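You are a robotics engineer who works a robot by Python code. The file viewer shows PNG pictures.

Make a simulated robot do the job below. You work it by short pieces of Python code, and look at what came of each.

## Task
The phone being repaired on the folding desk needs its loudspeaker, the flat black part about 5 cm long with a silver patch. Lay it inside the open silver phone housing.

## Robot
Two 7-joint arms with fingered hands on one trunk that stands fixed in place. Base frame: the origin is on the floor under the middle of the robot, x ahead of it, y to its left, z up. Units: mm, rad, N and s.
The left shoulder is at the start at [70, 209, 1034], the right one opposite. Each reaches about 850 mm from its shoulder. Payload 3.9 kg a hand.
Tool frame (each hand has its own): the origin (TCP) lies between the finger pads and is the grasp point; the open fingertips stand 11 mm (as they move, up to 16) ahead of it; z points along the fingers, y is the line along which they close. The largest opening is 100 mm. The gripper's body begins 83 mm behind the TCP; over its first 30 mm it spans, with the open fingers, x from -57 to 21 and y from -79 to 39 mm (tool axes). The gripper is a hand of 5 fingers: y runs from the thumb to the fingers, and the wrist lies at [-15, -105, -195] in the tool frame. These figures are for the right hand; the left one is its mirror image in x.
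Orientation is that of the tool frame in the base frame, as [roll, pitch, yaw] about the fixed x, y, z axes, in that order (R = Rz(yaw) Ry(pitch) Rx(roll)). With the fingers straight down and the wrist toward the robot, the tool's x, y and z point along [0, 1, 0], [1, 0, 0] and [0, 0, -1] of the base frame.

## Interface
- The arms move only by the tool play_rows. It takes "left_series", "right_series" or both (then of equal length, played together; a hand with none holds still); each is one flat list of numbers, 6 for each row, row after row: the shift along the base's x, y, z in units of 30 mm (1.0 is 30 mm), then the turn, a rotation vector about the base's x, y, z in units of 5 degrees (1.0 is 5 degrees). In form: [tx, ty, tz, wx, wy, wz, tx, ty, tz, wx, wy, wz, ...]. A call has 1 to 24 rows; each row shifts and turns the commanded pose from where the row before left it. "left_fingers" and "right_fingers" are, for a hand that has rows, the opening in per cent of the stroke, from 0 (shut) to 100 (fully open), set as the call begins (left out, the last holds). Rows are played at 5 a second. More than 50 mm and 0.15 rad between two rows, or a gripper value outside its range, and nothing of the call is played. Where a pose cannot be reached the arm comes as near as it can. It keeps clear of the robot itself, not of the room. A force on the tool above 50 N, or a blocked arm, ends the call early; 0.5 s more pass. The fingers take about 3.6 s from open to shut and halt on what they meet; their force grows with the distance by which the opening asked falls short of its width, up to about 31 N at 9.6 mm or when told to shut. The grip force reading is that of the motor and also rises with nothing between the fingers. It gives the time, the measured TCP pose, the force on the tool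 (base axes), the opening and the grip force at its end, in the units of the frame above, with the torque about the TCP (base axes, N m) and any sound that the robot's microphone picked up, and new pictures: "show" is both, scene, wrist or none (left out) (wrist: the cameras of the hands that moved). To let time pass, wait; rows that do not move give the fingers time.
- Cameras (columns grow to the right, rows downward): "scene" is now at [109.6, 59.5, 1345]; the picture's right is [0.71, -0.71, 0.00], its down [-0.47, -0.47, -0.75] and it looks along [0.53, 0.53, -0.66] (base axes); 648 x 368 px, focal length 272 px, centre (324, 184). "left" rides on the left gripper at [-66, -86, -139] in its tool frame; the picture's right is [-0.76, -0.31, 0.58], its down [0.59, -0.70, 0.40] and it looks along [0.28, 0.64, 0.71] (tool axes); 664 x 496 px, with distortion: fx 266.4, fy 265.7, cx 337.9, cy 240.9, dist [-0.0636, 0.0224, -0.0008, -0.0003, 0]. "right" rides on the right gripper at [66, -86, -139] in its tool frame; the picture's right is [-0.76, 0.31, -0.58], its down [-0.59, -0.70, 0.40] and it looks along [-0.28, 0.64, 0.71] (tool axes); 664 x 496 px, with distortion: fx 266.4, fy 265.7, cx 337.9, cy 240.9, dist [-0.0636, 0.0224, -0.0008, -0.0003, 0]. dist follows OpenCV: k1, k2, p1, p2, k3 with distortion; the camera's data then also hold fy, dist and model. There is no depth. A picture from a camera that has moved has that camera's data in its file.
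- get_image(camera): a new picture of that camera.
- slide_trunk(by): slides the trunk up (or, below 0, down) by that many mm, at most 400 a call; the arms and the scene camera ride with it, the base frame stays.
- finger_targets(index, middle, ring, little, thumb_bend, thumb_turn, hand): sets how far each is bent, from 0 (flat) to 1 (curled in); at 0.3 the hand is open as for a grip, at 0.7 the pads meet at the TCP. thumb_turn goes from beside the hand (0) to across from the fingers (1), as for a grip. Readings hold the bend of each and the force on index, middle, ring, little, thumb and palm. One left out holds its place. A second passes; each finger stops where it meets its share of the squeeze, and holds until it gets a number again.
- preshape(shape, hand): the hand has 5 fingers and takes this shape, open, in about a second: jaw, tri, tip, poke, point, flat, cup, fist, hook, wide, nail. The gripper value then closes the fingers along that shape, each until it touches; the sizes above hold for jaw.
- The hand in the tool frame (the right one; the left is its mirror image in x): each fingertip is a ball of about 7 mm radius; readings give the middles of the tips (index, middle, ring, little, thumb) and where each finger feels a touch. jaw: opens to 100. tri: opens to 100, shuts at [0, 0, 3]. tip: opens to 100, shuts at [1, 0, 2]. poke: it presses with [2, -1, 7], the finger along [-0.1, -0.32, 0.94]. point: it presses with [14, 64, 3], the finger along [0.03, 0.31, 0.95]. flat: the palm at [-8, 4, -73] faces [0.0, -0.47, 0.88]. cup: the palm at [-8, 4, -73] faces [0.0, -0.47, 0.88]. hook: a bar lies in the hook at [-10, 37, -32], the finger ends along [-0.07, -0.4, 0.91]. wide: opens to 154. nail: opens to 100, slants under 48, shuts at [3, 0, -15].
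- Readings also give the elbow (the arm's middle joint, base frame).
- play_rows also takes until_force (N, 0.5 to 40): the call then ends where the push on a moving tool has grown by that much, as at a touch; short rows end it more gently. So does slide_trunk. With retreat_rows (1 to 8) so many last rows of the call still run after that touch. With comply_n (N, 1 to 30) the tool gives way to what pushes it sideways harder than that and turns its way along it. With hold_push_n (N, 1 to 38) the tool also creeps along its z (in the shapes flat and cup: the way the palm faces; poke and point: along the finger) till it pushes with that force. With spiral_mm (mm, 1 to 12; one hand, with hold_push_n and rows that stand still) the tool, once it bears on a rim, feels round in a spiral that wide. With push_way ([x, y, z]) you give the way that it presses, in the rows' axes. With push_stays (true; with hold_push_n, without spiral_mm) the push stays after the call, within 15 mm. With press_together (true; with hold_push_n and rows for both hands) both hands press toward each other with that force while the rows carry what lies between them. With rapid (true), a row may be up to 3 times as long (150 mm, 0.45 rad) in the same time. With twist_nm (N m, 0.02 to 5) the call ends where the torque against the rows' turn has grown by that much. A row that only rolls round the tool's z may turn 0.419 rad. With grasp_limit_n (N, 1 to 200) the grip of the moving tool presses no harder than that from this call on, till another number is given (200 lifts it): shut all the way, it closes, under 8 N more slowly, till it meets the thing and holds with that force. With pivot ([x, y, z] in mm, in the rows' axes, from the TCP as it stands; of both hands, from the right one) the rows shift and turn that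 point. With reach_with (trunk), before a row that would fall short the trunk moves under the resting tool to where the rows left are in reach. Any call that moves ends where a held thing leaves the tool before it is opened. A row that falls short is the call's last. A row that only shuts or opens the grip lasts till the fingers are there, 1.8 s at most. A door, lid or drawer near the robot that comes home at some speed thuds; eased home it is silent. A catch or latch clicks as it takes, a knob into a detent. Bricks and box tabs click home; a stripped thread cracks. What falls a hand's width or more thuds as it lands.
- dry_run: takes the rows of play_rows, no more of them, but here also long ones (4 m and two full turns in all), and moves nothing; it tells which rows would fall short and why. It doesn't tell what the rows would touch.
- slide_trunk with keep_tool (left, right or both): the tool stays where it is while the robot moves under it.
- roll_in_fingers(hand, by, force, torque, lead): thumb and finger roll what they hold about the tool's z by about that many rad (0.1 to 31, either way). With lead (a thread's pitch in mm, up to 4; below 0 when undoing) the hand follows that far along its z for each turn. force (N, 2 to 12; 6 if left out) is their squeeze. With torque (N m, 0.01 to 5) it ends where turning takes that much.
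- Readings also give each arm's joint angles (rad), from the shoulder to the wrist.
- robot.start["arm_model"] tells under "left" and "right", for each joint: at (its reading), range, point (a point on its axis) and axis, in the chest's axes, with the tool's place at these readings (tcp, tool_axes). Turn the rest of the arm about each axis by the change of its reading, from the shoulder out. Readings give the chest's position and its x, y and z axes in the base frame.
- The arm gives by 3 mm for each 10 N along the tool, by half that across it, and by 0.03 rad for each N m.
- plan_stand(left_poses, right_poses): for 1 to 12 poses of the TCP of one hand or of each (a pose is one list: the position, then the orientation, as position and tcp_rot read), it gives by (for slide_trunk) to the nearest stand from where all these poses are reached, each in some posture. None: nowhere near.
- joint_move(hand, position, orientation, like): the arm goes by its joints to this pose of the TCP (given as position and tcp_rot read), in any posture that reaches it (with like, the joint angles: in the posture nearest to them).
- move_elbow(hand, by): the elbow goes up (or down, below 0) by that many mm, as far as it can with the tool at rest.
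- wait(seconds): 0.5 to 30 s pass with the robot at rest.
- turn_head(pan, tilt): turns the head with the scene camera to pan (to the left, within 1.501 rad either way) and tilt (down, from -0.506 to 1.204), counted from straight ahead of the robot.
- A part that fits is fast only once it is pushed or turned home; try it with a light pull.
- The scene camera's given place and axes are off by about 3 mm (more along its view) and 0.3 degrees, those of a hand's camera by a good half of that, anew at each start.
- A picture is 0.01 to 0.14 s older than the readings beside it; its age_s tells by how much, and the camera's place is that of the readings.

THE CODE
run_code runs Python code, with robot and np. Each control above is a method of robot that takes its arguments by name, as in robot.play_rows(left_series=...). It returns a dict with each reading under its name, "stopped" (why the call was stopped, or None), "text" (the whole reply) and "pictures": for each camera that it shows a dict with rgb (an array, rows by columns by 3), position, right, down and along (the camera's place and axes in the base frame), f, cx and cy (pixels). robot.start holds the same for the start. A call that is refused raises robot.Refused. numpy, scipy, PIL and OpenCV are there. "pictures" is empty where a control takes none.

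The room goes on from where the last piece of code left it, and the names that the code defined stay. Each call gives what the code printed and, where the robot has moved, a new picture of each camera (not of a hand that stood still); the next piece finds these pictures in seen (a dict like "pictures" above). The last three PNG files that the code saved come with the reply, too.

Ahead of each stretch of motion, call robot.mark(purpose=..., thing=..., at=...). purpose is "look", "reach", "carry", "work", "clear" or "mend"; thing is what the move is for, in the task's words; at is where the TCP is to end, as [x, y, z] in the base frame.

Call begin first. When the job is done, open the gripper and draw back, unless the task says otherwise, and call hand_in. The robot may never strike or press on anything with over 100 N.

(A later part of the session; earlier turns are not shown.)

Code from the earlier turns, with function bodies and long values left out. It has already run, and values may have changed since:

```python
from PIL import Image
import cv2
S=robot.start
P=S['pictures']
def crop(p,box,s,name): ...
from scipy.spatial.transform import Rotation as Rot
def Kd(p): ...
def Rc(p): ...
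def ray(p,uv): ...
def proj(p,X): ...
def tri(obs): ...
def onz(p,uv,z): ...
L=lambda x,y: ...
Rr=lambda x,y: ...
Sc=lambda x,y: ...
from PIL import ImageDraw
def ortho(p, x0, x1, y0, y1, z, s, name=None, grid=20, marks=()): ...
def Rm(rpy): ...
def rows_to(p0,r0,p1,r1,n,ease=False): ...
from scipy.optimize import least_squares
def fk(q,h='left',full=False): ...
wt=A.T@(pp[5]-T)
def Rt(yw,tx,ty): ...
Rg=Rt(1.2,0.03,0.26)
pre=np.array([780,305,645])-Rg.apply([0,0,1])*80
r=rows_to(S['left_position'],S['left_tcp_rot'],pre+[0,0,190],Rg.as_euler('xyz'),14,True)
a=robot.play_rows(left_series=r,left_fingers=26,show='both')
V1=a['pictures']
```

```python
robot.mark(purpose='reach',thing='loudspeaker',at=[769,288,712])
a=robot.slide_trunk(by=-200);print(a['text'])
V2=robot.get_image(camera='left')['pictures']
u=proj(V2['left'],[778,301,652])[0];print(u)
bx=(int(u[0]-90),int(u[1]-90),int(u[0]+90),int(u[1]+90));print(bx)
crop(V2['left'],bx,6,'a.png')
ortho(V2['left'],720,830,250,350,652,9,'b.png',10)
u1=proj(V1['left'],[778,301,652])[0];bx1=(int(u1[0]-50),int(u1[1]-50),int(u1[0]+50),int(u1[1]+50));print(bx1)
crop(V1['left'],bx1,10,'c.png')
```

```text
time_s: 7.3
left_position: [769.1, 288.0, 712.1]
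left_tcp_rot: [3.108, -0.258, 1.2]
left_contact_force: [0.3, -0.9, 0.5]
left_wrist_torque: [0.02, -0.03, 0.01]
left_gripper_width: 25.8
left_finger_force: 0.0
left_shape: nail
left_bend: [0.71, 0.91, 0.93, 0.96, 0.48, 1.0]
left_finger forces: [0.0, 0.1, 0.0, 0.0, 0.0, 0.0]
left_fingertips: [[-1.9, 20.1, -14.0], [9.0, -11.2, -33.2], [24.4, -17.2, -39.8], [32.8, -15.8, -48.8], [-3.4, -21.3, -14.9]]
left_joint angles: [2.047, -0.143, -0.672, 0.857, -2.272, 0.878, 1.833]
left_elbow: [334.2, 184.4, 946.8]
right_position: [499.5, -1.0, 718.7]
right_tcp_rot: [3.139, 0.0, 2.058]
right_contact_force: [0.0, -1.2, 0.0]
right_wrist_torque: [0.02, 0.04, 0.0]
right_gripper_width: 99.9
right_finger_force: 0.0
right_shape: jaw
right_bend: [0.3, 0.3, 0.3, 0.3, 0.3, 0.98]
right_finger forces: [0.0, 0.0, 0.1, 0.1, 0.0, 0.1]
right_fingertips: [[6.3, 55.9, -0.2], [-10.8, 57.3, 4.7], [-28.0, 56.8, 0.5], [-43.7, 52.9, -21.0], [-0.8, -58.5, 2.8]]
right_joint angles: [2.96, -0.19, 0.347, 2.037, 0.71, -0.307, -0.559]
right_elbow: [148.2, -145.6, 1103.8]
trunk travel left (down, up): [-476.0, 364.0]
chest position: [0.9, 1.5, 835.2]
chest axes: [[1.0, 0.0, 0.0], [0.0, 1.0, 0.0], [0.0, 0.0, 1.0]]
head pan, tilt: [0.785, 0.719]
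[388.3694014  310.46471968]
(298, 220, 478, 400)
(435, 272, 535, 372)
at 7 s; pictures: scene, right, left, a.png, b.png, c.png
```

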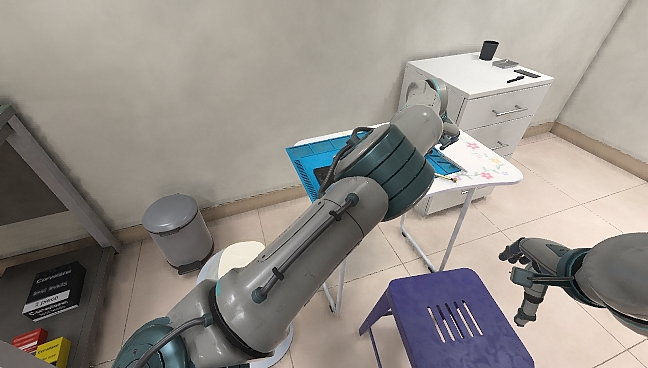

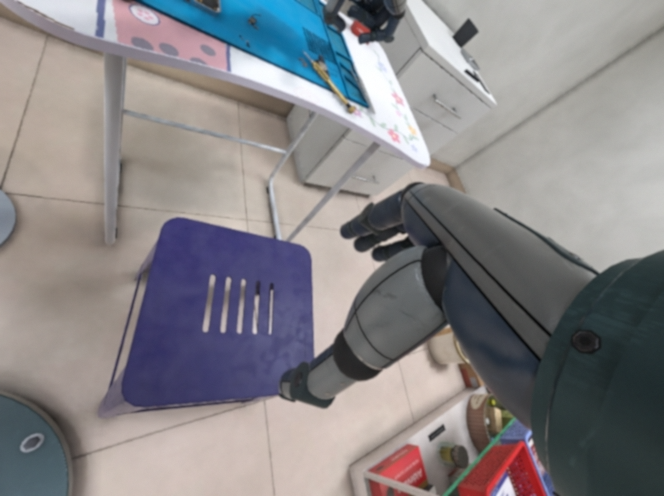

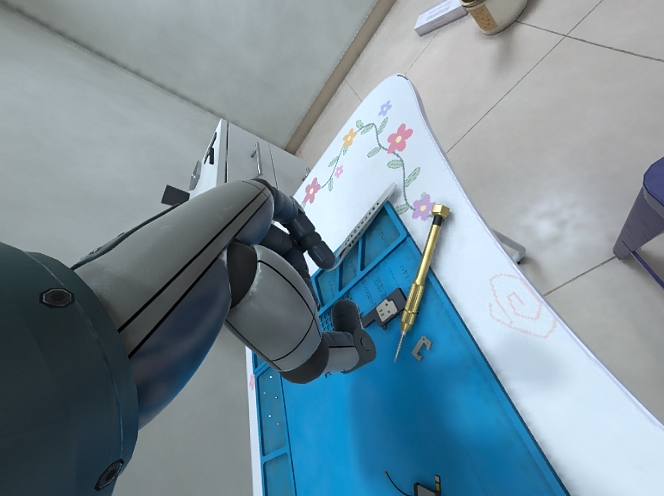

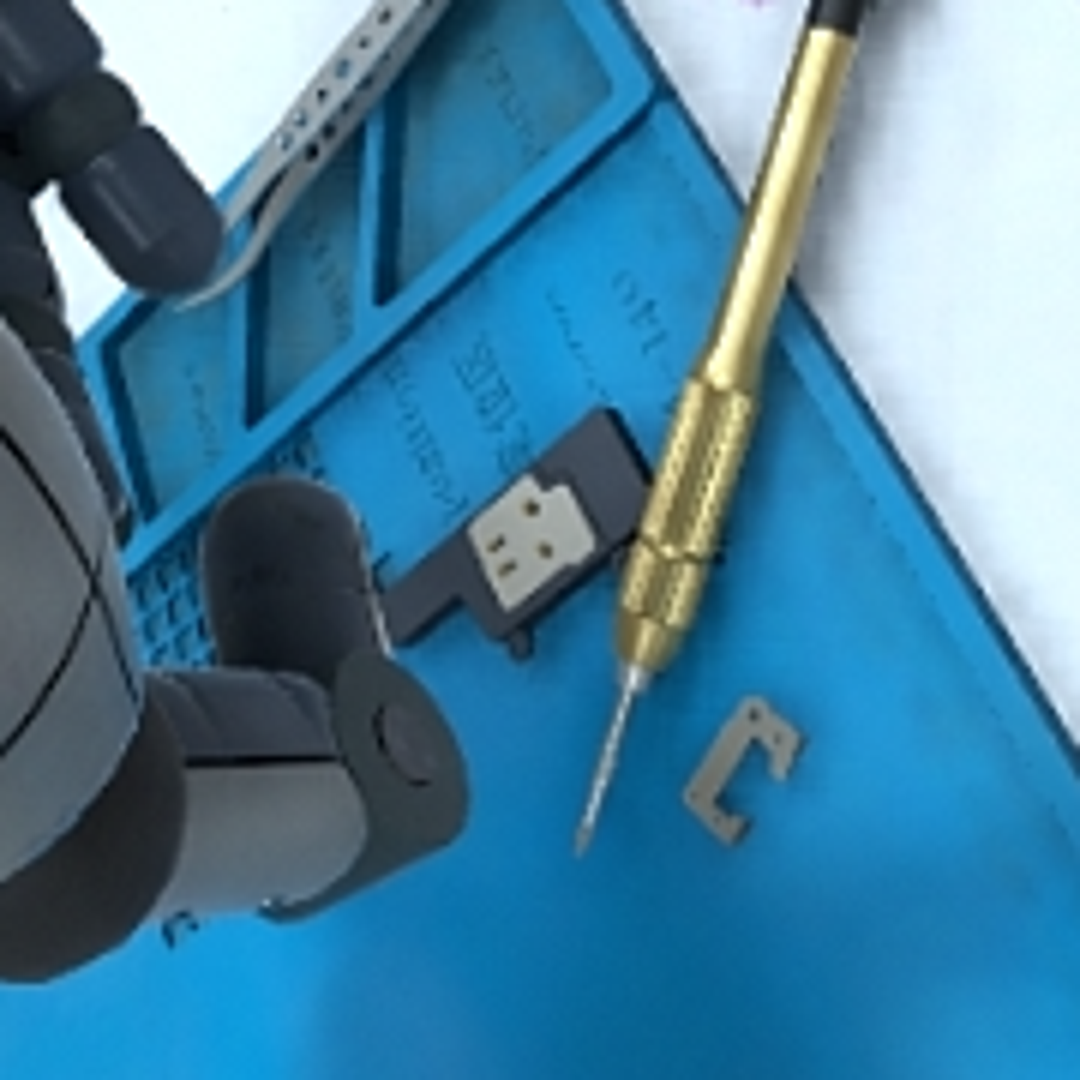

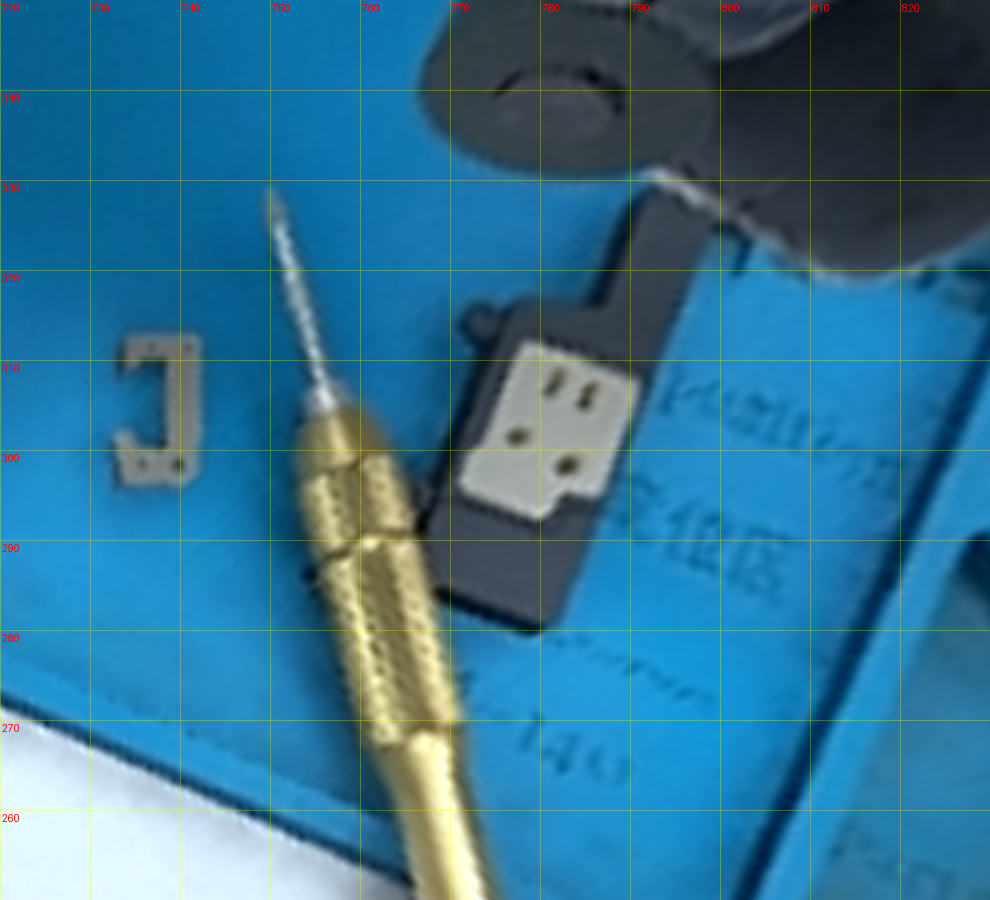

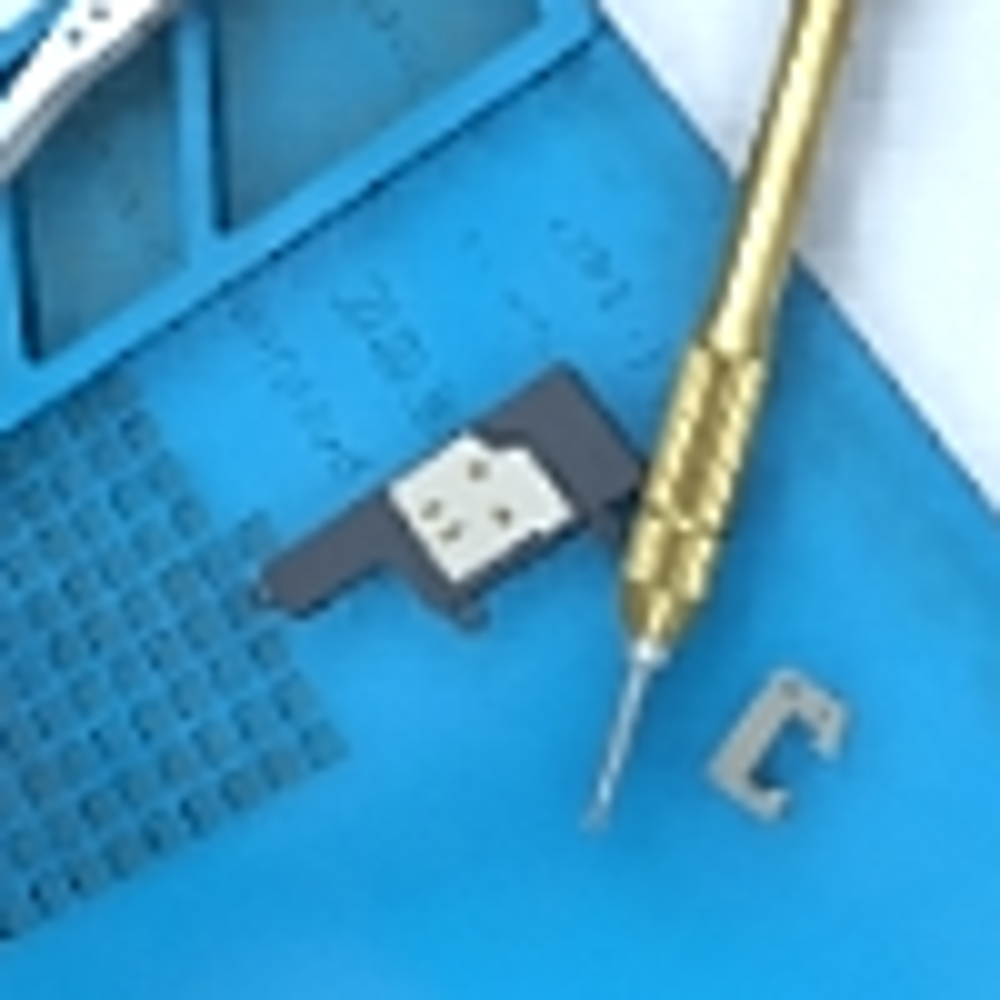

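```python
A2=lambda x,y:(V2['left'],(298+x/6-.5,220+y/6-.5))
A1=lambda x,y:(V1['left'],(435+x/10-.5,272+y/10-.5))
pts2={'dot1':[A2(531,509),A1(478,469)],
'dot2':[A2(545,551),A1(502,516)],
'patch_c1':[A2(466,527),A1(387,487),L(537,296)],
'patch_c2':[A2(506,611),A1(457,583),L(530,322)],
'patch_c3':[A2(597,546),A1(573,512),L(577,314)],
'spk_corner':[A2(603,407),A1(563,364),L(615,280)],
'lug':[A2(519,646),A1(470,616),L(523,330)],
'sd_tip':[A2(579,856),A1(592,830),L(512,375)],
'sd_neck':[A2(637,678),A1(648,651),L(568,339)],
'sd_sh':[A2(722,385),A1(729,352),L(668,283)],
'br_hole':[A2(755,714),A1(790,688)],
'br_c':[A2(684,796),A1(708,770),L(548,378)],
'br_c2':[A2(753,695),A1(790,668),L(592,360)],
}
for k,o in pts2.items():
    X,e=tri(o);print(k,np.round(X,1),e, np.round(tri(o[:2])[0],1))
for z in [646,648,650,652]:
    print(z,[np.round(onz(*o,z)[:2],1) for o in pts2['patch_c2']])
ortho(V1['left'],720,830,250,350,653,9,'b.png',10)
# fingertips overlay
def tipsw(a,h='left'):
    return np.array(a[h+'_position'])+Rm(a[h+'_tcp_rot']).apply(np.array(a[h+'_fingertips']))
def overlay(p,box,s,name,balls=(),r=7):
    im=Image.fromarray(p['rgb']).crop(box); im=im.resize((int(im.width*s),int(im.height*s)),Image.BICUBIC)
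    im=Image.fromarray((255*(np.array(im)/255.)**0.7).astype(np.uint8))
    d=ImageDraw.Draw(im)
    for X in balls:
        v=X-np.array(p['position']);v/=np.linalg.norm(v);e1=np.cross(v,[0,0,1]);e1/=np.linalg.norm(e1);e2=np.cross(v,e1)
        c=[X+r*(np.cos(t)*e1+np.sin(t)*e2) for t in np.linspace(0,2*np.pi,40)]
        uv=(proj(p,c)+.5-np.array(box[:2]))*s
        d.line([tuple(x) for x in uv],fill=(255,0,0))
    im.save(name)
print(tipsw(a))
overlay(V2['left'],(270,200,430,390),6,'a.png',tipsw(a)[[0,4]])
crop(seen['right'],(290,0,420,120),8,'c.png')
```

```text
dot1 [784.8 299.4 649.8] [array([-0. ,  0.1]), array([-0. , -0.1])] [784.8 299.4 649.8]
dot2 [779.3 302.7 649.6] [array([-0. ,  0.2]), array([-0. , -0.1])] [779.3 302.7 649.6]
patch_c1 [791.1 306.8 652.7] [array([ 0.1, -0.4]), array([ 1.1, -0.3]), array([-1.1, -0.2])] [793.2 308.5 649.9]
patch_c2 [777.8 311.9 652.2] [array([0.3, 0. ]), array([ 0.9, -0.4]), array([-0.9, -0.2])] [779.2 313.2 650.5]
patch_c3 [771.  295.8 651.8] [array([-0.1, -0.2]), array([ 0.8, -0.2]), array([-0.7, -0. ])] [772.5 297.  649.4]
spk_corner [781.5 280.3 651.8] [array([-0.3, -0.2]), array([ 0.9, -0.3]), array([-0.8,  0. ])] [783.5 281.5 648.6]
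lug [774.4 314.8 651.7] [array([-0.5, -0.3]), array([ 0.9, -0.2]), array([-0.6,  0.1])] [776.5 316.5 647.8]
sd_tip [747.  325.4 656.9] [array([ 0.4, -0.9]), array([ 1.9, -0.1]), array([-1.6, -0.4])] [749.6 328.4 652.6]
sd_neck [753.2 303.2 657.2] [array([-0.5, -0.6]), array([ 1.6, -0.3]), array([-1.2,  0. ])] [756.  305.8 651.4]
sd_sh [764.8 267.1 654.7] [array([ 0.1, -0.4]), array([ 1.3, -0.5]), array([-1.4, -0. ])] [767.1 268.5 651. ]
br_hole [742.6 300.3 646.4] [array([-0. ,  0.1]), array([-0. , -0.1])] [742.6 300.3 646.4]
br_c [742.7 312.6 650.9] [array([ 0. , -0.5]), array([ 1.2, -0.2]), array([-1. , -0.1])] [744.5 314.6 647.2]
br_c2 [741.8 296.7 651.6] [array([-0.4, -0.3]), array([ 0.8, -0.2]), array([-0.6,  0. ])] [743.4 298.1 647.9]
646 [array([782.7, 315. ]), array([780.6, 314.4]), array([783.6, 309.8])]
648 [array([781.2, 314.1]), array([779.9, 314. ]), array([781.3, 310.1])]
650 [array([779.7, 313.1]), array([779.2, 313.5]), array([779. , 310.5])]
652 [array([778.3, 312.2]), array([778.5, 313.1]), array([776.7, 310.8])]
[[785.36342211 275.69087692 725.79695551]
 [757.7480646  292.76959584 746.11565108]
 [756.75676891 307.38045582 756.22802487]
 [759.88624623 312.40273567 767.11393672]
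 [746.29044702 289.45995069 724.93950298]]
at 7 s; pictures: b.png, a.png, c.png
```

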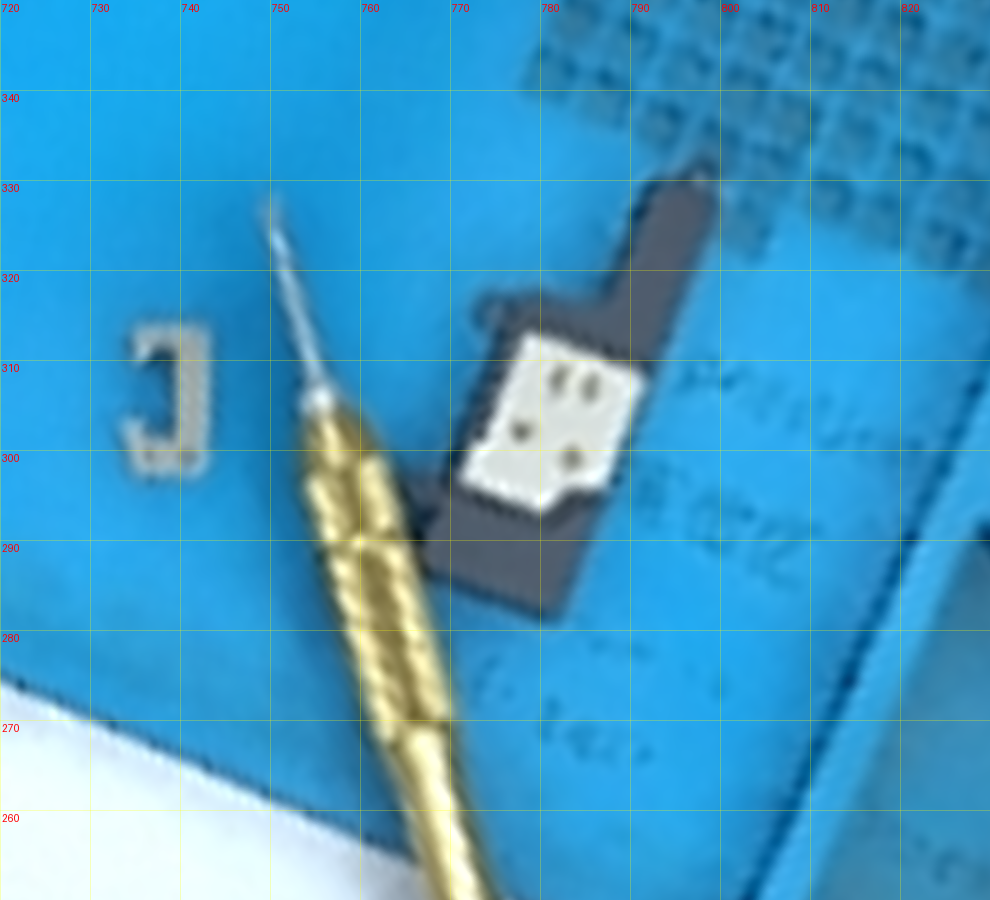

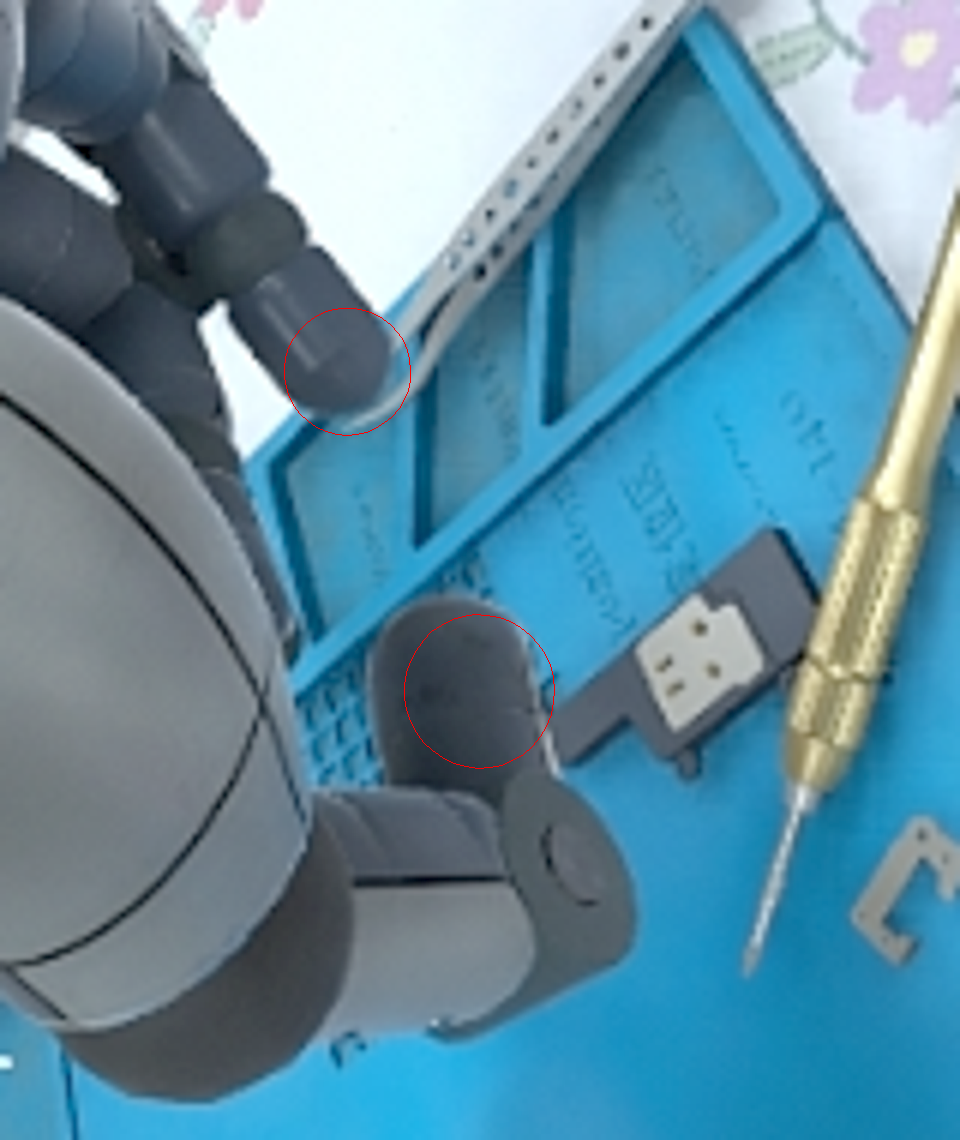

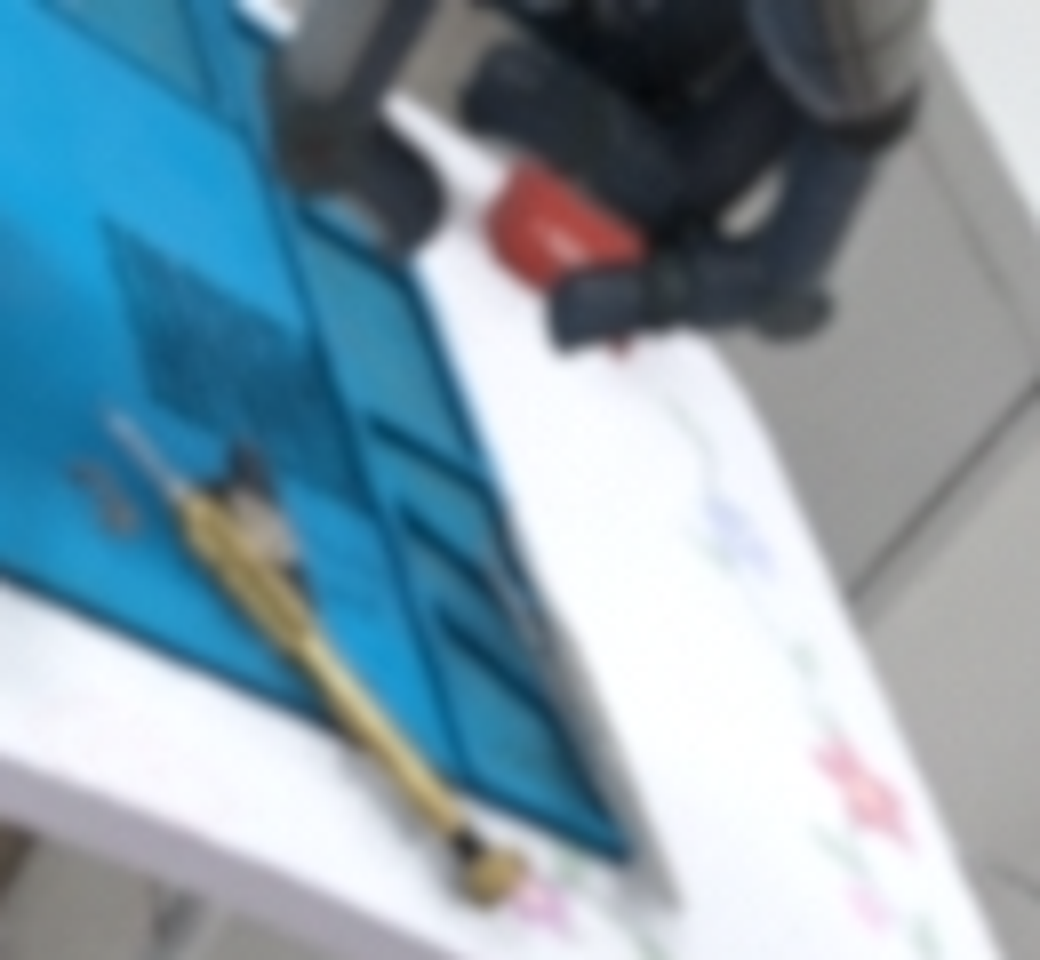

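```python
def to_tool(a,X,h='left'): return Rm(a[h+'_tcp_rot']).inv().apply(np.array(X)-np.array(a[h+'_position']))
def on_toolx(a,p,uv,x):
    o,v=ray(p,uv);o=to_tool(a,o);v=Rm(a['left_tcp_rot']).inv().apply(v);return o+v*(x-o[0])/v[0]
B=lambda x,y:(270+x/6-.5,200+y/6-.5)
for nm,uv in {'hinge':B(575,860),'knuckle_out':B(637,900),'nail0':B(525,640),'nail1':B(555,770),'tiptop':B(450,595)}.items():
    print(nm,[np.round(on_toolx(a,V2['left'],uv,x),1) for x in (-16,-12,-8,-3)])
# average several pictures of right camera
ims=[robot.get_image(camera='right')['pictures']['right'] for i in range(6)]
R2=dict(ims[0]);R2['rgb']=np.mean([i['rgb'] for i in ims],0).astype(np.uint8)
def side(a,p,x,y0,y1,z0,z1,s,name=None,g=0.5):
    ys=np.arange(y0,y1,1/s);zs=np.arange(z0,z1,1/s)
    Y,Z=np.meshgrid(ys,zs);G=np.stack([np.full(Y.shape,x),Y,Z],-1).reshape(-1,3)
    W=np.array(a['left_position'])+Rm(a['left_tcp_rot']).apply(G)
    uv=proj(p,W).reshape(len(zs),len(ys),2).astype(np.float32)
    im=cv2.remap(np.ascontiguousarray(p['rgb']),uv[...,0],uv[...,1],cv2.INTER_CUBIC)
    im=Image.fromarray((255*(im/255.)**g).astype(np.uint8));d=ImageDraw.Draw(im,'RGBA')
    for y in range(y0,y1,10): d.line([((y-y0)*s,0),((y-y0)*s,im.height)],fill=(255,255,0,70));d.text(((y-y0)*s+2,2),str(y),fill=(255,0,0,255))
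    for z in range(z0,z1,10): d.line([(0,(z-z0)*s),(im.width,(z-z0)*s)],fill=(255,255,0,70));d.text((2,(z-z0)*s+2),str(z),fill=(255,0,0,255))
    for t in np.array(a['left_fingertips'])[[0,4]]:
        u=(t[1]-y0)*s;v=(t[2]-z0)*s;d.ellipse([u-7*s,v-7*s,u+7*s,v+7*s],outline=(255,0,255,255))
    if name: im.save(name)
    return im
side(a,R2,-3,-70,60,-70,20,8,'a.png')
side(a,V2['left'],-8,-70,60,-70,20,8,'b.png')
tipc=np.array([-2.65,-0.6,-14.45])
for yw in (1.2,1.3,1.4):
  for tx in (0,0.05):
    print(yw,tx,[ (ty,round(np.hypot(*(np.array([781.5,304.6,656])+Rt(yw,tx,ty).apply(wt-tipc)-[70.5,209.5,0])[:2]))) for ty in (0,0.1,0.15,0.2,0.26)])
```

```text
hinge [array([-16. , -47.3, -36.1]), array([-12. , -44.2, -27.5]), array([ -8. , -41.1, -19. ]), array([ -3. , -37.2,  -8.3])]
knuckle_out [array([-16. , -49.6, -28.6]), array([-12. , -46.7, -19.5]), array([ -8. , -43.8, -10.3]), array([ -3. , -40.1,   1.1])]
nail0 [array([-16. , -27.1, -29.3]), array([-12. , -22.3, -20.2]), array([ -8. , -17.6, -11.1]), array([ -3. , -11.6,   0.2])]
nail1 [array([-16. , -39.7, -33.5]), array([-12. , -36. , -24.7]), array([ -8. , -32.2, -15.9]), array([ -3. , -27.6,  -5. ])]
tiptop [array([-16. , -25.5, -39.4]), array([-12. , -20.6, -31.2]), array([ -8. , -15.8, -22.9]), array([ -3. ,  -9.6, -12.6])]
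1.2 0 [(0, 638), (0.1, 628), (0.15, 623), (0.2, 618), (0.26, 612)]
1.2 0.05 [(0, 630), (0.1, 620), (0.15, 616), (0.2, 611), (0.26, 605)]
1.3 0 [(0, 631), (0.1, 622), (0.15, 618), (0.2, 614), (0.26, 610)]
1.3 0.05 [(0, 623), (0.1, 615), (0.15, 611), (0.2, 607), (0.26, 602)]
1.4 0 [(0, 625), (0.1, 618), (0.15, 615), (0.2, 612), (0.26, 609)]
1.4 0.05 [(0, 616), (0.1, 610), (0.15, 607), (0.2, 604), (0.26, 601)]
at 7 s; pictures: a.png, b.png
```

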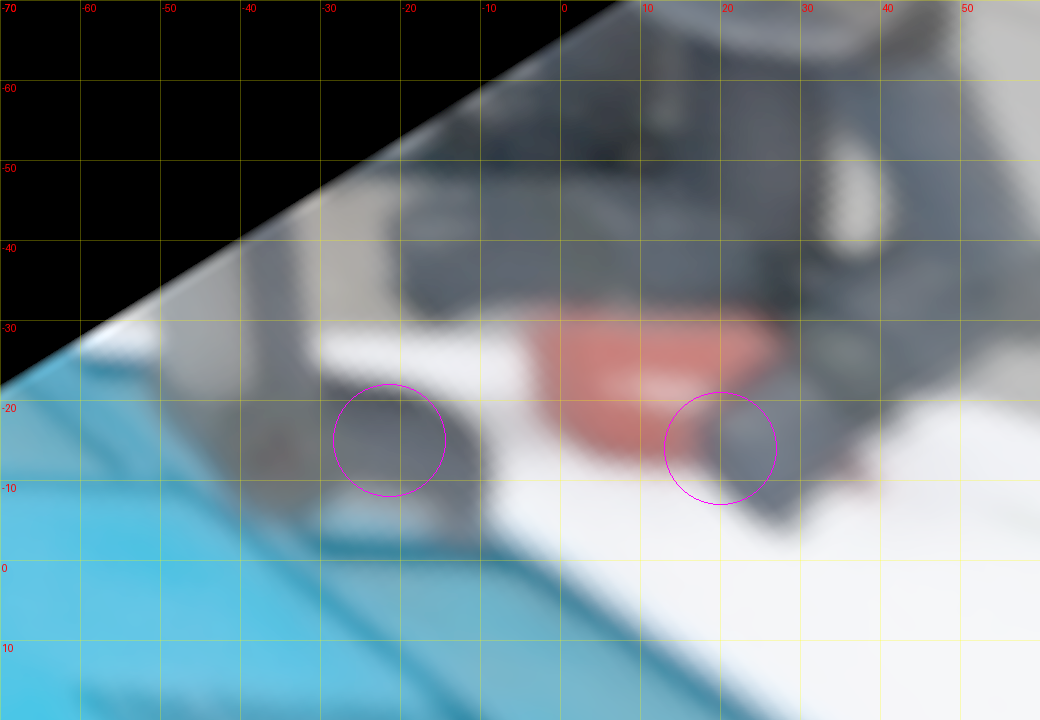

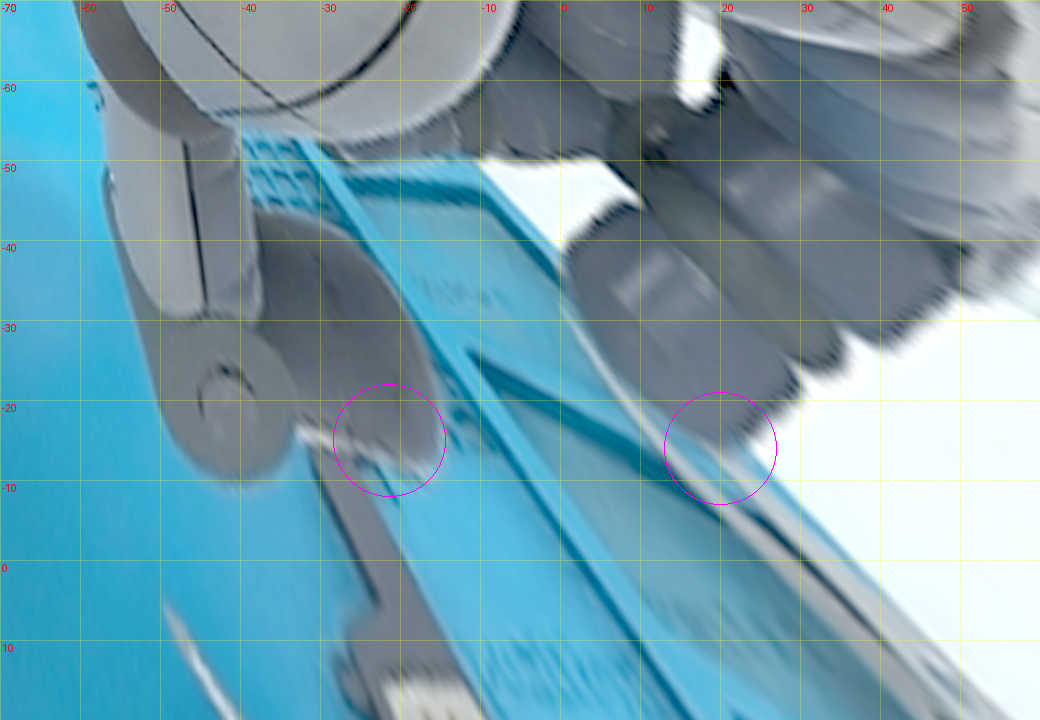

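```python
nv=np.array([0.933,-0.359,0]);sv=np.array([0.359,0.933,0]);nv/=np.linalg.norm(nv);sv/=np.linalg.norm(sv)
def ns(X): X=np.array(X);return np.round([X[:2]@nv[:2],X[:2]@sv[:2],X[2]],1)
G=624.8*nv+586*sv+[0,0,656];print(G)
for tx,ty in [(0.03,0.2),(0.03,0.23),(0.03,0.26),(0.03,0.3),(0.03,0.34)]:
    R=Rt(1.23,tx,ty);p=G-R.apply(tipc);w=p+R.apply(wt)
    r=rows_to(a['left_position'],a['left_tcp_rot'],p,R.as_euler('xyz'),6)
    print(tx,ty,np.round(w),round(np.linalg.norm(w-[70.9,210.2,835]),1),robot.dry_run(left_series=r)['text'].split('\n')[0])
# bundle adjustment with patches matched in top-down views
ims=[robot.get_image(camera='left')['pictures']['left'] for i in range(6)]
L2=dict(ims[0]);L2['rgb']=np.mean([i['rgb'] for i in ims],0).astype(np.uint8)
S2=robot.get_image(camera='scene')['pictures']['scene']
views=[('left',P['left']),('left',V1['left']),('left',L2),('right',P['right']),('right',R2),('scene',P['scene']),('scene',S2)]
tiles=[np.array(ortho(p,640,960,100,420,648,1.5,grid=50)) for _,p in views]
Image.fromarray(np.vstack([np.hstack(tiles[:3]),np.hstack(tiles[3:6])])).save('a.png')
overlay(L2,(280,220,400,370),8,'b.png')
```

```text
[793.56241154 322.53641498 656.        ]
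0.03 0.2 [684. 342. 833.] 627.2 every row is in reach
0.03 0.23 [682. 337. 833.] 624.4 every row is in reach
0.03 0.26 [680. 332. 832.] 621.7 every row is in reach
0.03 0.3 [678. 326. 831.] 618.1 every row is in reach
0.03 0.34 [676. 319. 829.] 614.7 every row is in reach
at 7 s; pictures: scene, a.png, b.png
```

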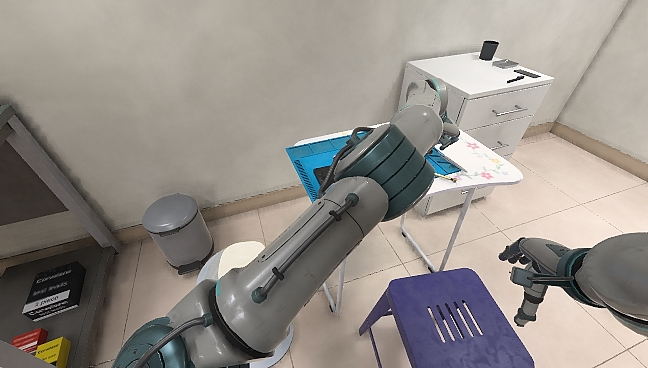

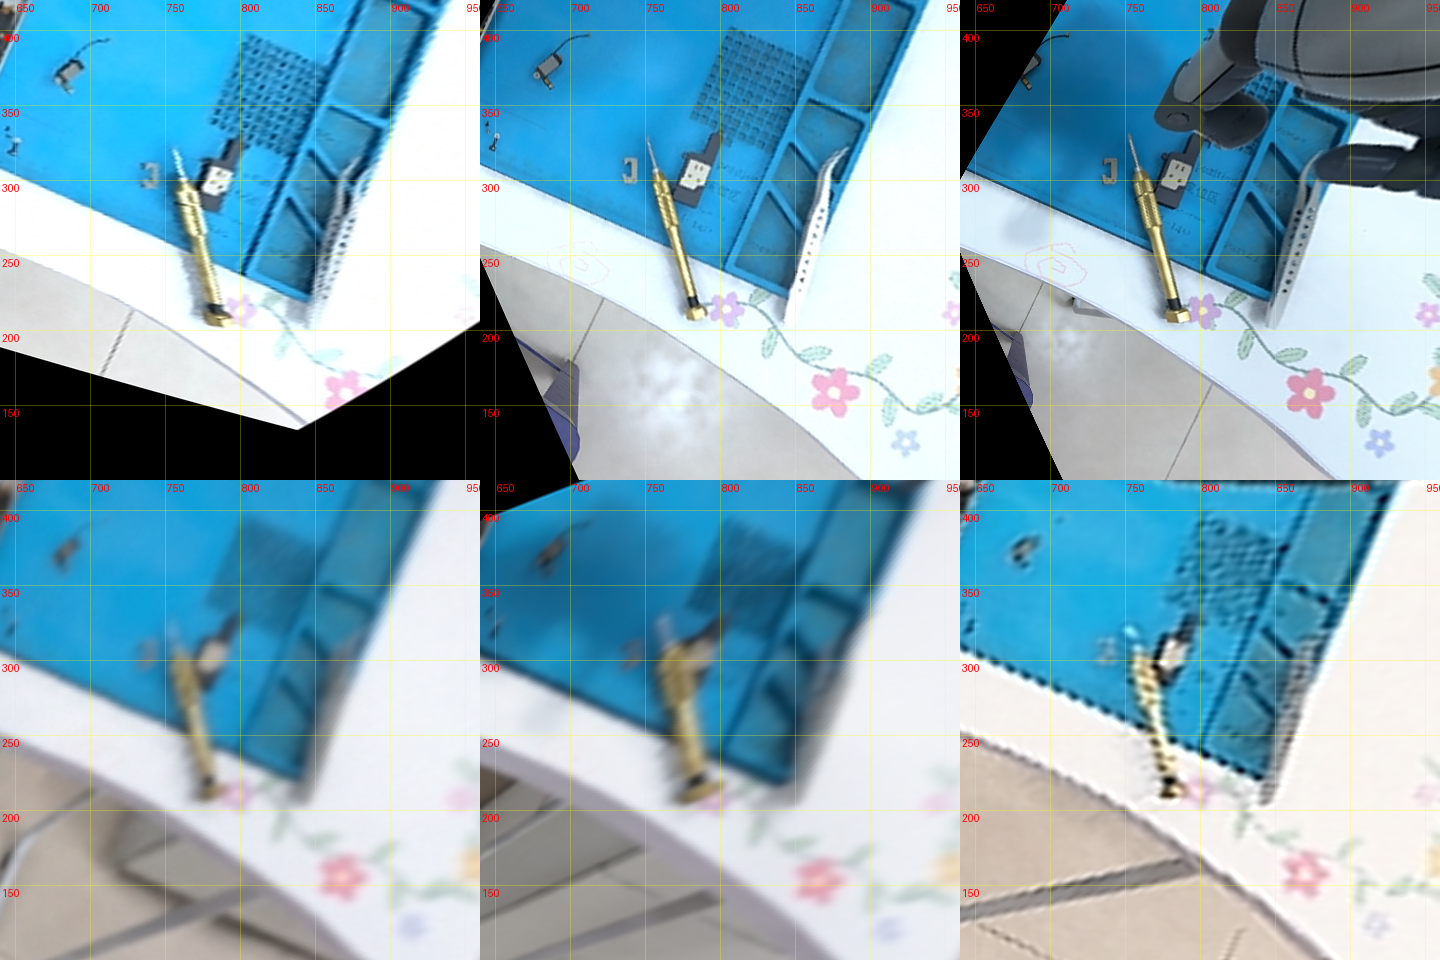

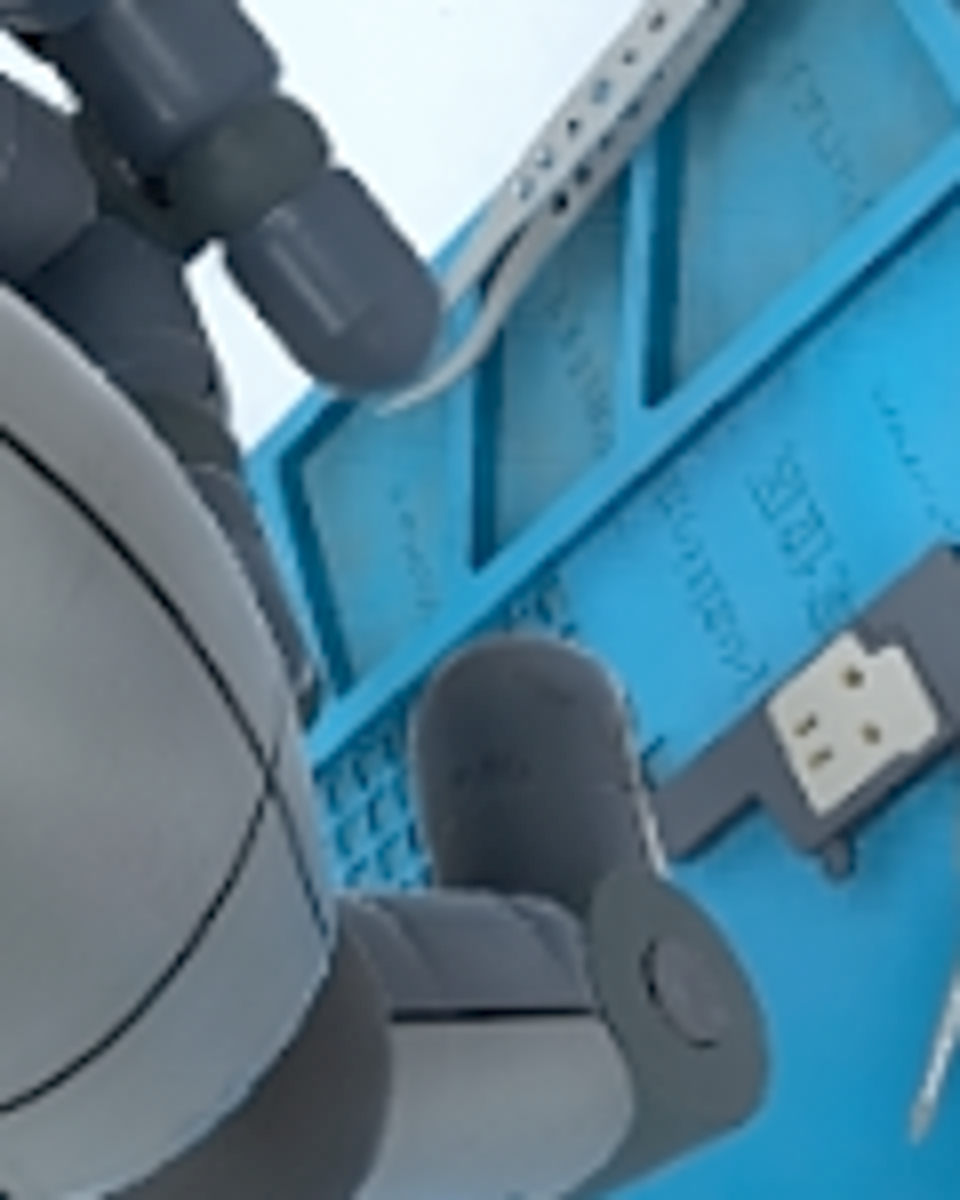

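```python
def patch(p,c,z,h,s=2):
    xs=np.arange(-h,h+1e-6,1/s);X,Y=np.meshgrid(c[0]+xs,c[1]+xs)
    W=np.stack([X,Y,np.full(X.shape,z)],-1).reshape(-1,3)
    if (((W-p['position'])@p['along'])<20).any(): return None
    uv=proj(p,W).reshape(*X.shape,2).astype(np.float32)
    H,Wd=p['rgb'].shape[:2]
    if uv.min()<0 or uv[...,0].max()>Wd-1 or uv[...,1].max()>H-1: return None
    im=cv2.remap(np.ascontiguousarray(p['rgb']),uv[...,0],uv[...,1],cv2.INTER_CUBIC).astype(np.float32)
    return cv2.GaussianBlur(im,(0,0),1.5*s)
feats=[((877,158),'d',22,2),((923,125),'d',14,2),((953,212),'d',14,2),((972,162),'d',20,2),((830,190),'d',14,2),((465,364),'d',22,0),((533,338),'d',13,0),((582,303),'d',13,0),((535,295),'d',12,0),((915,527),'d',12,0),((753,602),'d',11,0),
((739,306),'m',10,2),((783,341),'m',9,1),((806,400),'m',14,1),((686,374),'v',16,1),((648,326),'m',12,1)]
z0={'d':646,'m':648.5,'v':650}
obs=[]
for fi,(c,k,h,ref) in enumerate(feats):
    T=patch(views[ref][1],c,z0[k],h)
    if T is None: print('no ref',fi);continue
    line=[]
    for vi,(cam,p) in enumerate(views):
        I=patch(p,c,z0[k],h+9)
        if I is None: continue
        m=cv2.matchTemplate(I,T,cv2.TM_CCOEFF_NORMED);_,mx,_,(i,j)=cv2.minMaxLoc(m)
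        if mx<0.8 or min(i,j)==0 or max(i,j)==m.shape[0]-1: continue
        di=0.5*(m[j,i-1]-m[j,i+1])/(m[j,i-1]-2*mx+m[j,i+1]);dj=0.5*(m[j-1,i]-m[j+1,i])/(m[j-1,i]-2*mx+m[j+1,i])
        d=np.array([i+di,j+dj])/2-9
        obs.append((fi,vi,proj(p,[c[0]+d[0],c[1]+d[1],z0[k]])[0]));line.append((vi,round(mx,2),np.round(d,1).tolist()))
    print(fi,c,line)
cams=['left','right','scene']
def corr(p,e,ev=np.zeros(6)):
    q=dict(p);R=Rc(p);q['position']=np.array(p['position'])+R@(e[:3]+ev[:3]);R2_=R@Rot.from_rotvec(e[3:]+ev[3:]).as_matrix()
    q['right'],q['down'],q['along']=R2_.T;return q
nf=len(feats)
def unpack(x): return x[:18].reshape(3,6),x[18:60].reshape(7,6),dict(zip('dmv',x[60:63])),x[63:].reshape(nf,2)
sig=np.array([[1,1,1.7,.002,.002,.002],[1,1,1.7,.002,.002,.002],[2,2,3,.004,.004,.004]])*1.2
def res(x):
    E,EV,Z,XY=unpack(x);vs=[corr(p,E[cams.index(c)],EV[i]) for i,(c,p) in enumerate(views)]
    r=[(proj(vs[vi],[*XY[fi],Z[feats[fi][1]]])[0]-uv)/0.25 for fi,vi,uv in obs]
    return np.r_[np.ravel(r),(E/sig).ravel(),(EV/[.2,.2,.2,.0006,.0006,.0006]).ravel(),((XY-[f[0] for f in feats])/100).ravel()]
x0=np.r_[np.zeros(60),646,648.5,650,np.ravel([f[0] for f in feats])]
sol=least_squares(res,x0,x_scale='jac',loss='soft_l1',f_scale=2)
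E,EV,Z,XY=unpack(sol.x);sd=np.sqrt(np.diag(np.linalg.pinv(sol.jac.T@sol.jac)))
print(np.round(E,4),Z,np.round(sd[:6],4),sd[60:63],np.sqrt(np.mean(sol.fun[:2*len(obs)]**2))*.25)
vs=[corr(p,E[cams.index(c)],EV[i]) for i,(c,p) in enumerate(views)]
for k,o in pts2.items():
    if len(o)==3:
        X,e=tri([(vs[2],o[0][1]),(vs[1],o[1][1]),(vs[0],o[2][1])]);print(k,ns(X),e)
overlay(vs[2],(270,200,430,390),6,'a.png',tipsw(a)[[0,4]])
side(a,vs[4],-3,-70,60,-70,20,8,'b.png')
```

```text
0 (877, 158) [(1, 0.96, [1.899999976158142, 1.100000023841858]), (2, 1.0, [-0.0, -0.0]), (3, 0.94, [-4.800000190734863, -1.2999999523162842]), (4, 0.93, [-5.0, -3.0999999046325684]), (5, 0.93, [-3.0, 0.4000000059604645]), (6, 0.94, [-3.200000047683716, 0.800000011920929])]
1 (923, 125) [(1, 0.96, [2.5, 0.8999999761581421]), (2, 1.0, [0.10000000149011612, 0.0]), (3, 0.89, [-5.400000095367432, -0.8999999761581421]), (4, 0.9, [-6.099999904632568, -2.700000047683716]), (5, 0.93, [-2.700000047683716, 0.699999988079071]), (6, 0.93, [-2.5999999046325684, 1.2000000476837158])]
2 (953, 212) [(1, 0.95, [1.899999976158142, 1.0]), (2, 0.99, [-0.4000000059604645, -0.0]), (3, 0.81, [-7.0, -2.4000000953674316]), (4, 0.82, [-7.400000095367432, -4.5]), (5, 0.85, [-3.5, 0.699999988079071]), (6, 0.87, [-3.700000047683716, 1.100000023841858])]
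3 (972, 162) [(1, 0.98, [2.700000047683716, 0.800000011920929]), (2, 1.0, [0.0, 0.0]), (3, 0.93, [-6.400000095367432, -1.2000000476837158]), (4, 0.91, [-7.300000190734863, -3.0]), (5, 0.95, [-3.0, 0.4000000059604645]), (6, 0.95, [-3.0999999046325684, 0.800000011920929])]
4 (830, 190) [(1, 0.95, [1.2999999523162842, 0.8999999761581421]), (2, 0.99, [-0.10000000149011612, -0.20000000298023224]), (3, 0.93, [-4.800000190734863, -2.200000047683716]), (4, 0.9, [-4.5, -3.700000047683716]), (5, 0.91, [-4.0, -0.20000000298023224]), (6, 0.91, [-4.199999809265137, 0.20000000298023224])]
5 (465, 364) [(0, 1.0, [-0.0, -0.0]), (3, 0.99, [0.5, -1.2999999523162842]), (5, 0.97, [-2.4000000953674316, 2.5999999046325684])]
6 (533, 338) [(0, 0.96, [-0.0, -0.6000000238418579]), (3, 0.93, [-0.5, -1.899999976158142]), (5, 0.88, [-3.200000047683716, 2.0])]
7 (582, 303) [(0, 1.0, [-0.0, -0.0]), (3, 0.99, [-0.8999999761581421, -1.2999999523162842]), (4, 0.98, [0.8999999761581421, -3.5999999046325684]), (5, 0.98, [-3.299999952316284, 0.800000011920929])]
8 (535, 295) [(0, 0.99, [-0.0, -0.0]), (3, 0.91, [-0.20000000298023224, -0.30000001192092896]), (4, 0.92, [1.600000023841858, -2.4000000953674316]), (5, 0.96, [-3.0, 1.7999999523162842])]
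9 (915, 527) [(0, 1.0, [0.30000001192092896, -0.10000000149011612]), (3, 0.92, [0.0, -0.0])]
10 (753, 602) [(0, 0.99, [0.30000001192092896, 0.10000000149011612]), (3, 0.82, [-0.4000000059604645, -1.399999976158142]), (6, 0.92, [-3.299999952316284, 4.0])]
11 (739, 306) [(1, 0.93, [0.30000001192092896, 0.30000001192092896]), (2, 0.99, [-0.0, 0.0]), (4, 0.82, [1.0, -2.9000000953674316])]
12 (783, 341) [(0, 0.94, [-1.600000023841858, -3.9000000953674316]), (1, 1.0, [-0.10000000149011612, -0.10000000149011612]), (3, 0.94, [-3.9000000953674316, -5.199999809265137]), (4, 0.94, [-2.299999952316284, -7.400000095367432]), (5, 0.85, [-3.9000000953674316, -2.200000047683716])]
13 (806, 400) [(0, 0.97, [-2.299999952316284, -4.5]), (1, 1.0, [-0.0, 0.0]), (3, 0.96, [-3.700000047683716, -5.800000190734863]), (4, 0.95, [-3.0999999046325684, -8.5]), (5, 0.91, [-5.699999809265137, -3.799999952316284])]
14 (686, 374) [(0, 0.92, [-1.2999999523162842, -2.9000000953674316]), (1, 1.0, [0.0, -0.0]), (3, 0.91, [-2.700000047683716, -4.5]), (5, 0.84, [-4.199999809265137, -2.200000047683716])]
15 (648, 326) [(0, 0.91, [-0.20000000298023224, -2.5]), (1, 1.0, [0.0, 0.0]), (3, 0.83, [-1.5, -2.700000047683716]), (4, 0.88, [0.6000000238418579, -4.599999904632568])]
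[[-9.6000e-02  1.1000e-02  2.3647e+00  3.2000e-03  7.0000e-04 -2.8000e-03]
 [-8.0300e-02 -1.2604e+00 -2.4024e+00  3.0000e-04  4.6000e-03 -1.3000e-03]
 [ 2.9228e+00  1.7530e-01  3.4144e+00  2.2000e-03  2.1000e-03 -3.0000e-04]] {'d': np.float64(645.5512355287025), 'm': np.float64(649.093982921662), 'v': np.float64(649.5153632125932)} [0.879  0.7645 1.4297 0.0016 0.0015 0.0015] [1.44233261 1.47027405 1.56016001] 0.16759991660496057
patch_c1 [630.1 570.6 652.5] [array([-0.2, -0.3]), array([0. , 0.1]), array([-0.,  0.])]
patch_c2 [616.  570.6 651.9] [array([0. , 0.1]), array([-0.2, -0. ]), array([ 0.1, -0. ])]
patch_c3 [615.3 553.2 651.7] [array([-0.3, -0.1]), array([-0.3,  0.2]), array([0.4, 0.1])]
spk_corner [630.5 542.5 651.9] [array([-0.5, -0.1]), array([-0.2,  0.1]), array([0.3, 0.2])]
lug [611.8 572.1 651.3] [array([-0.8, -0.2]), array([-0.2,  0.2]), array([0.4, 0.3])]
sd_tip [582.5 572.3 656.2] [array([ 0.1, -0.8]), array([0.8, 0.2]), array([-0.6, -0.2])]
sd_neck [596.1 553.7 656.9] [array([-0.8, -0.5]), array([0.4, 0.1]), array([-0.1,  0.2])]
sd_sh [619.7 524.2 654.9] [array([-0.2, -0.3]), array([ 0.3, -0. ]), array([-0.2,  0. ])]
br_c [583.1 558.8 650.4] [array([-0.2, -0.4]), array([0. , 0.2]), array([0.1, 0. ])]
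br_c2 [587.9 543.6 651.4] [array([-0.6, -0.2]), array([-0.3,  0.2]), array([0.5, 0.1])]
at 7 s; pictures: a.png, b.png
```

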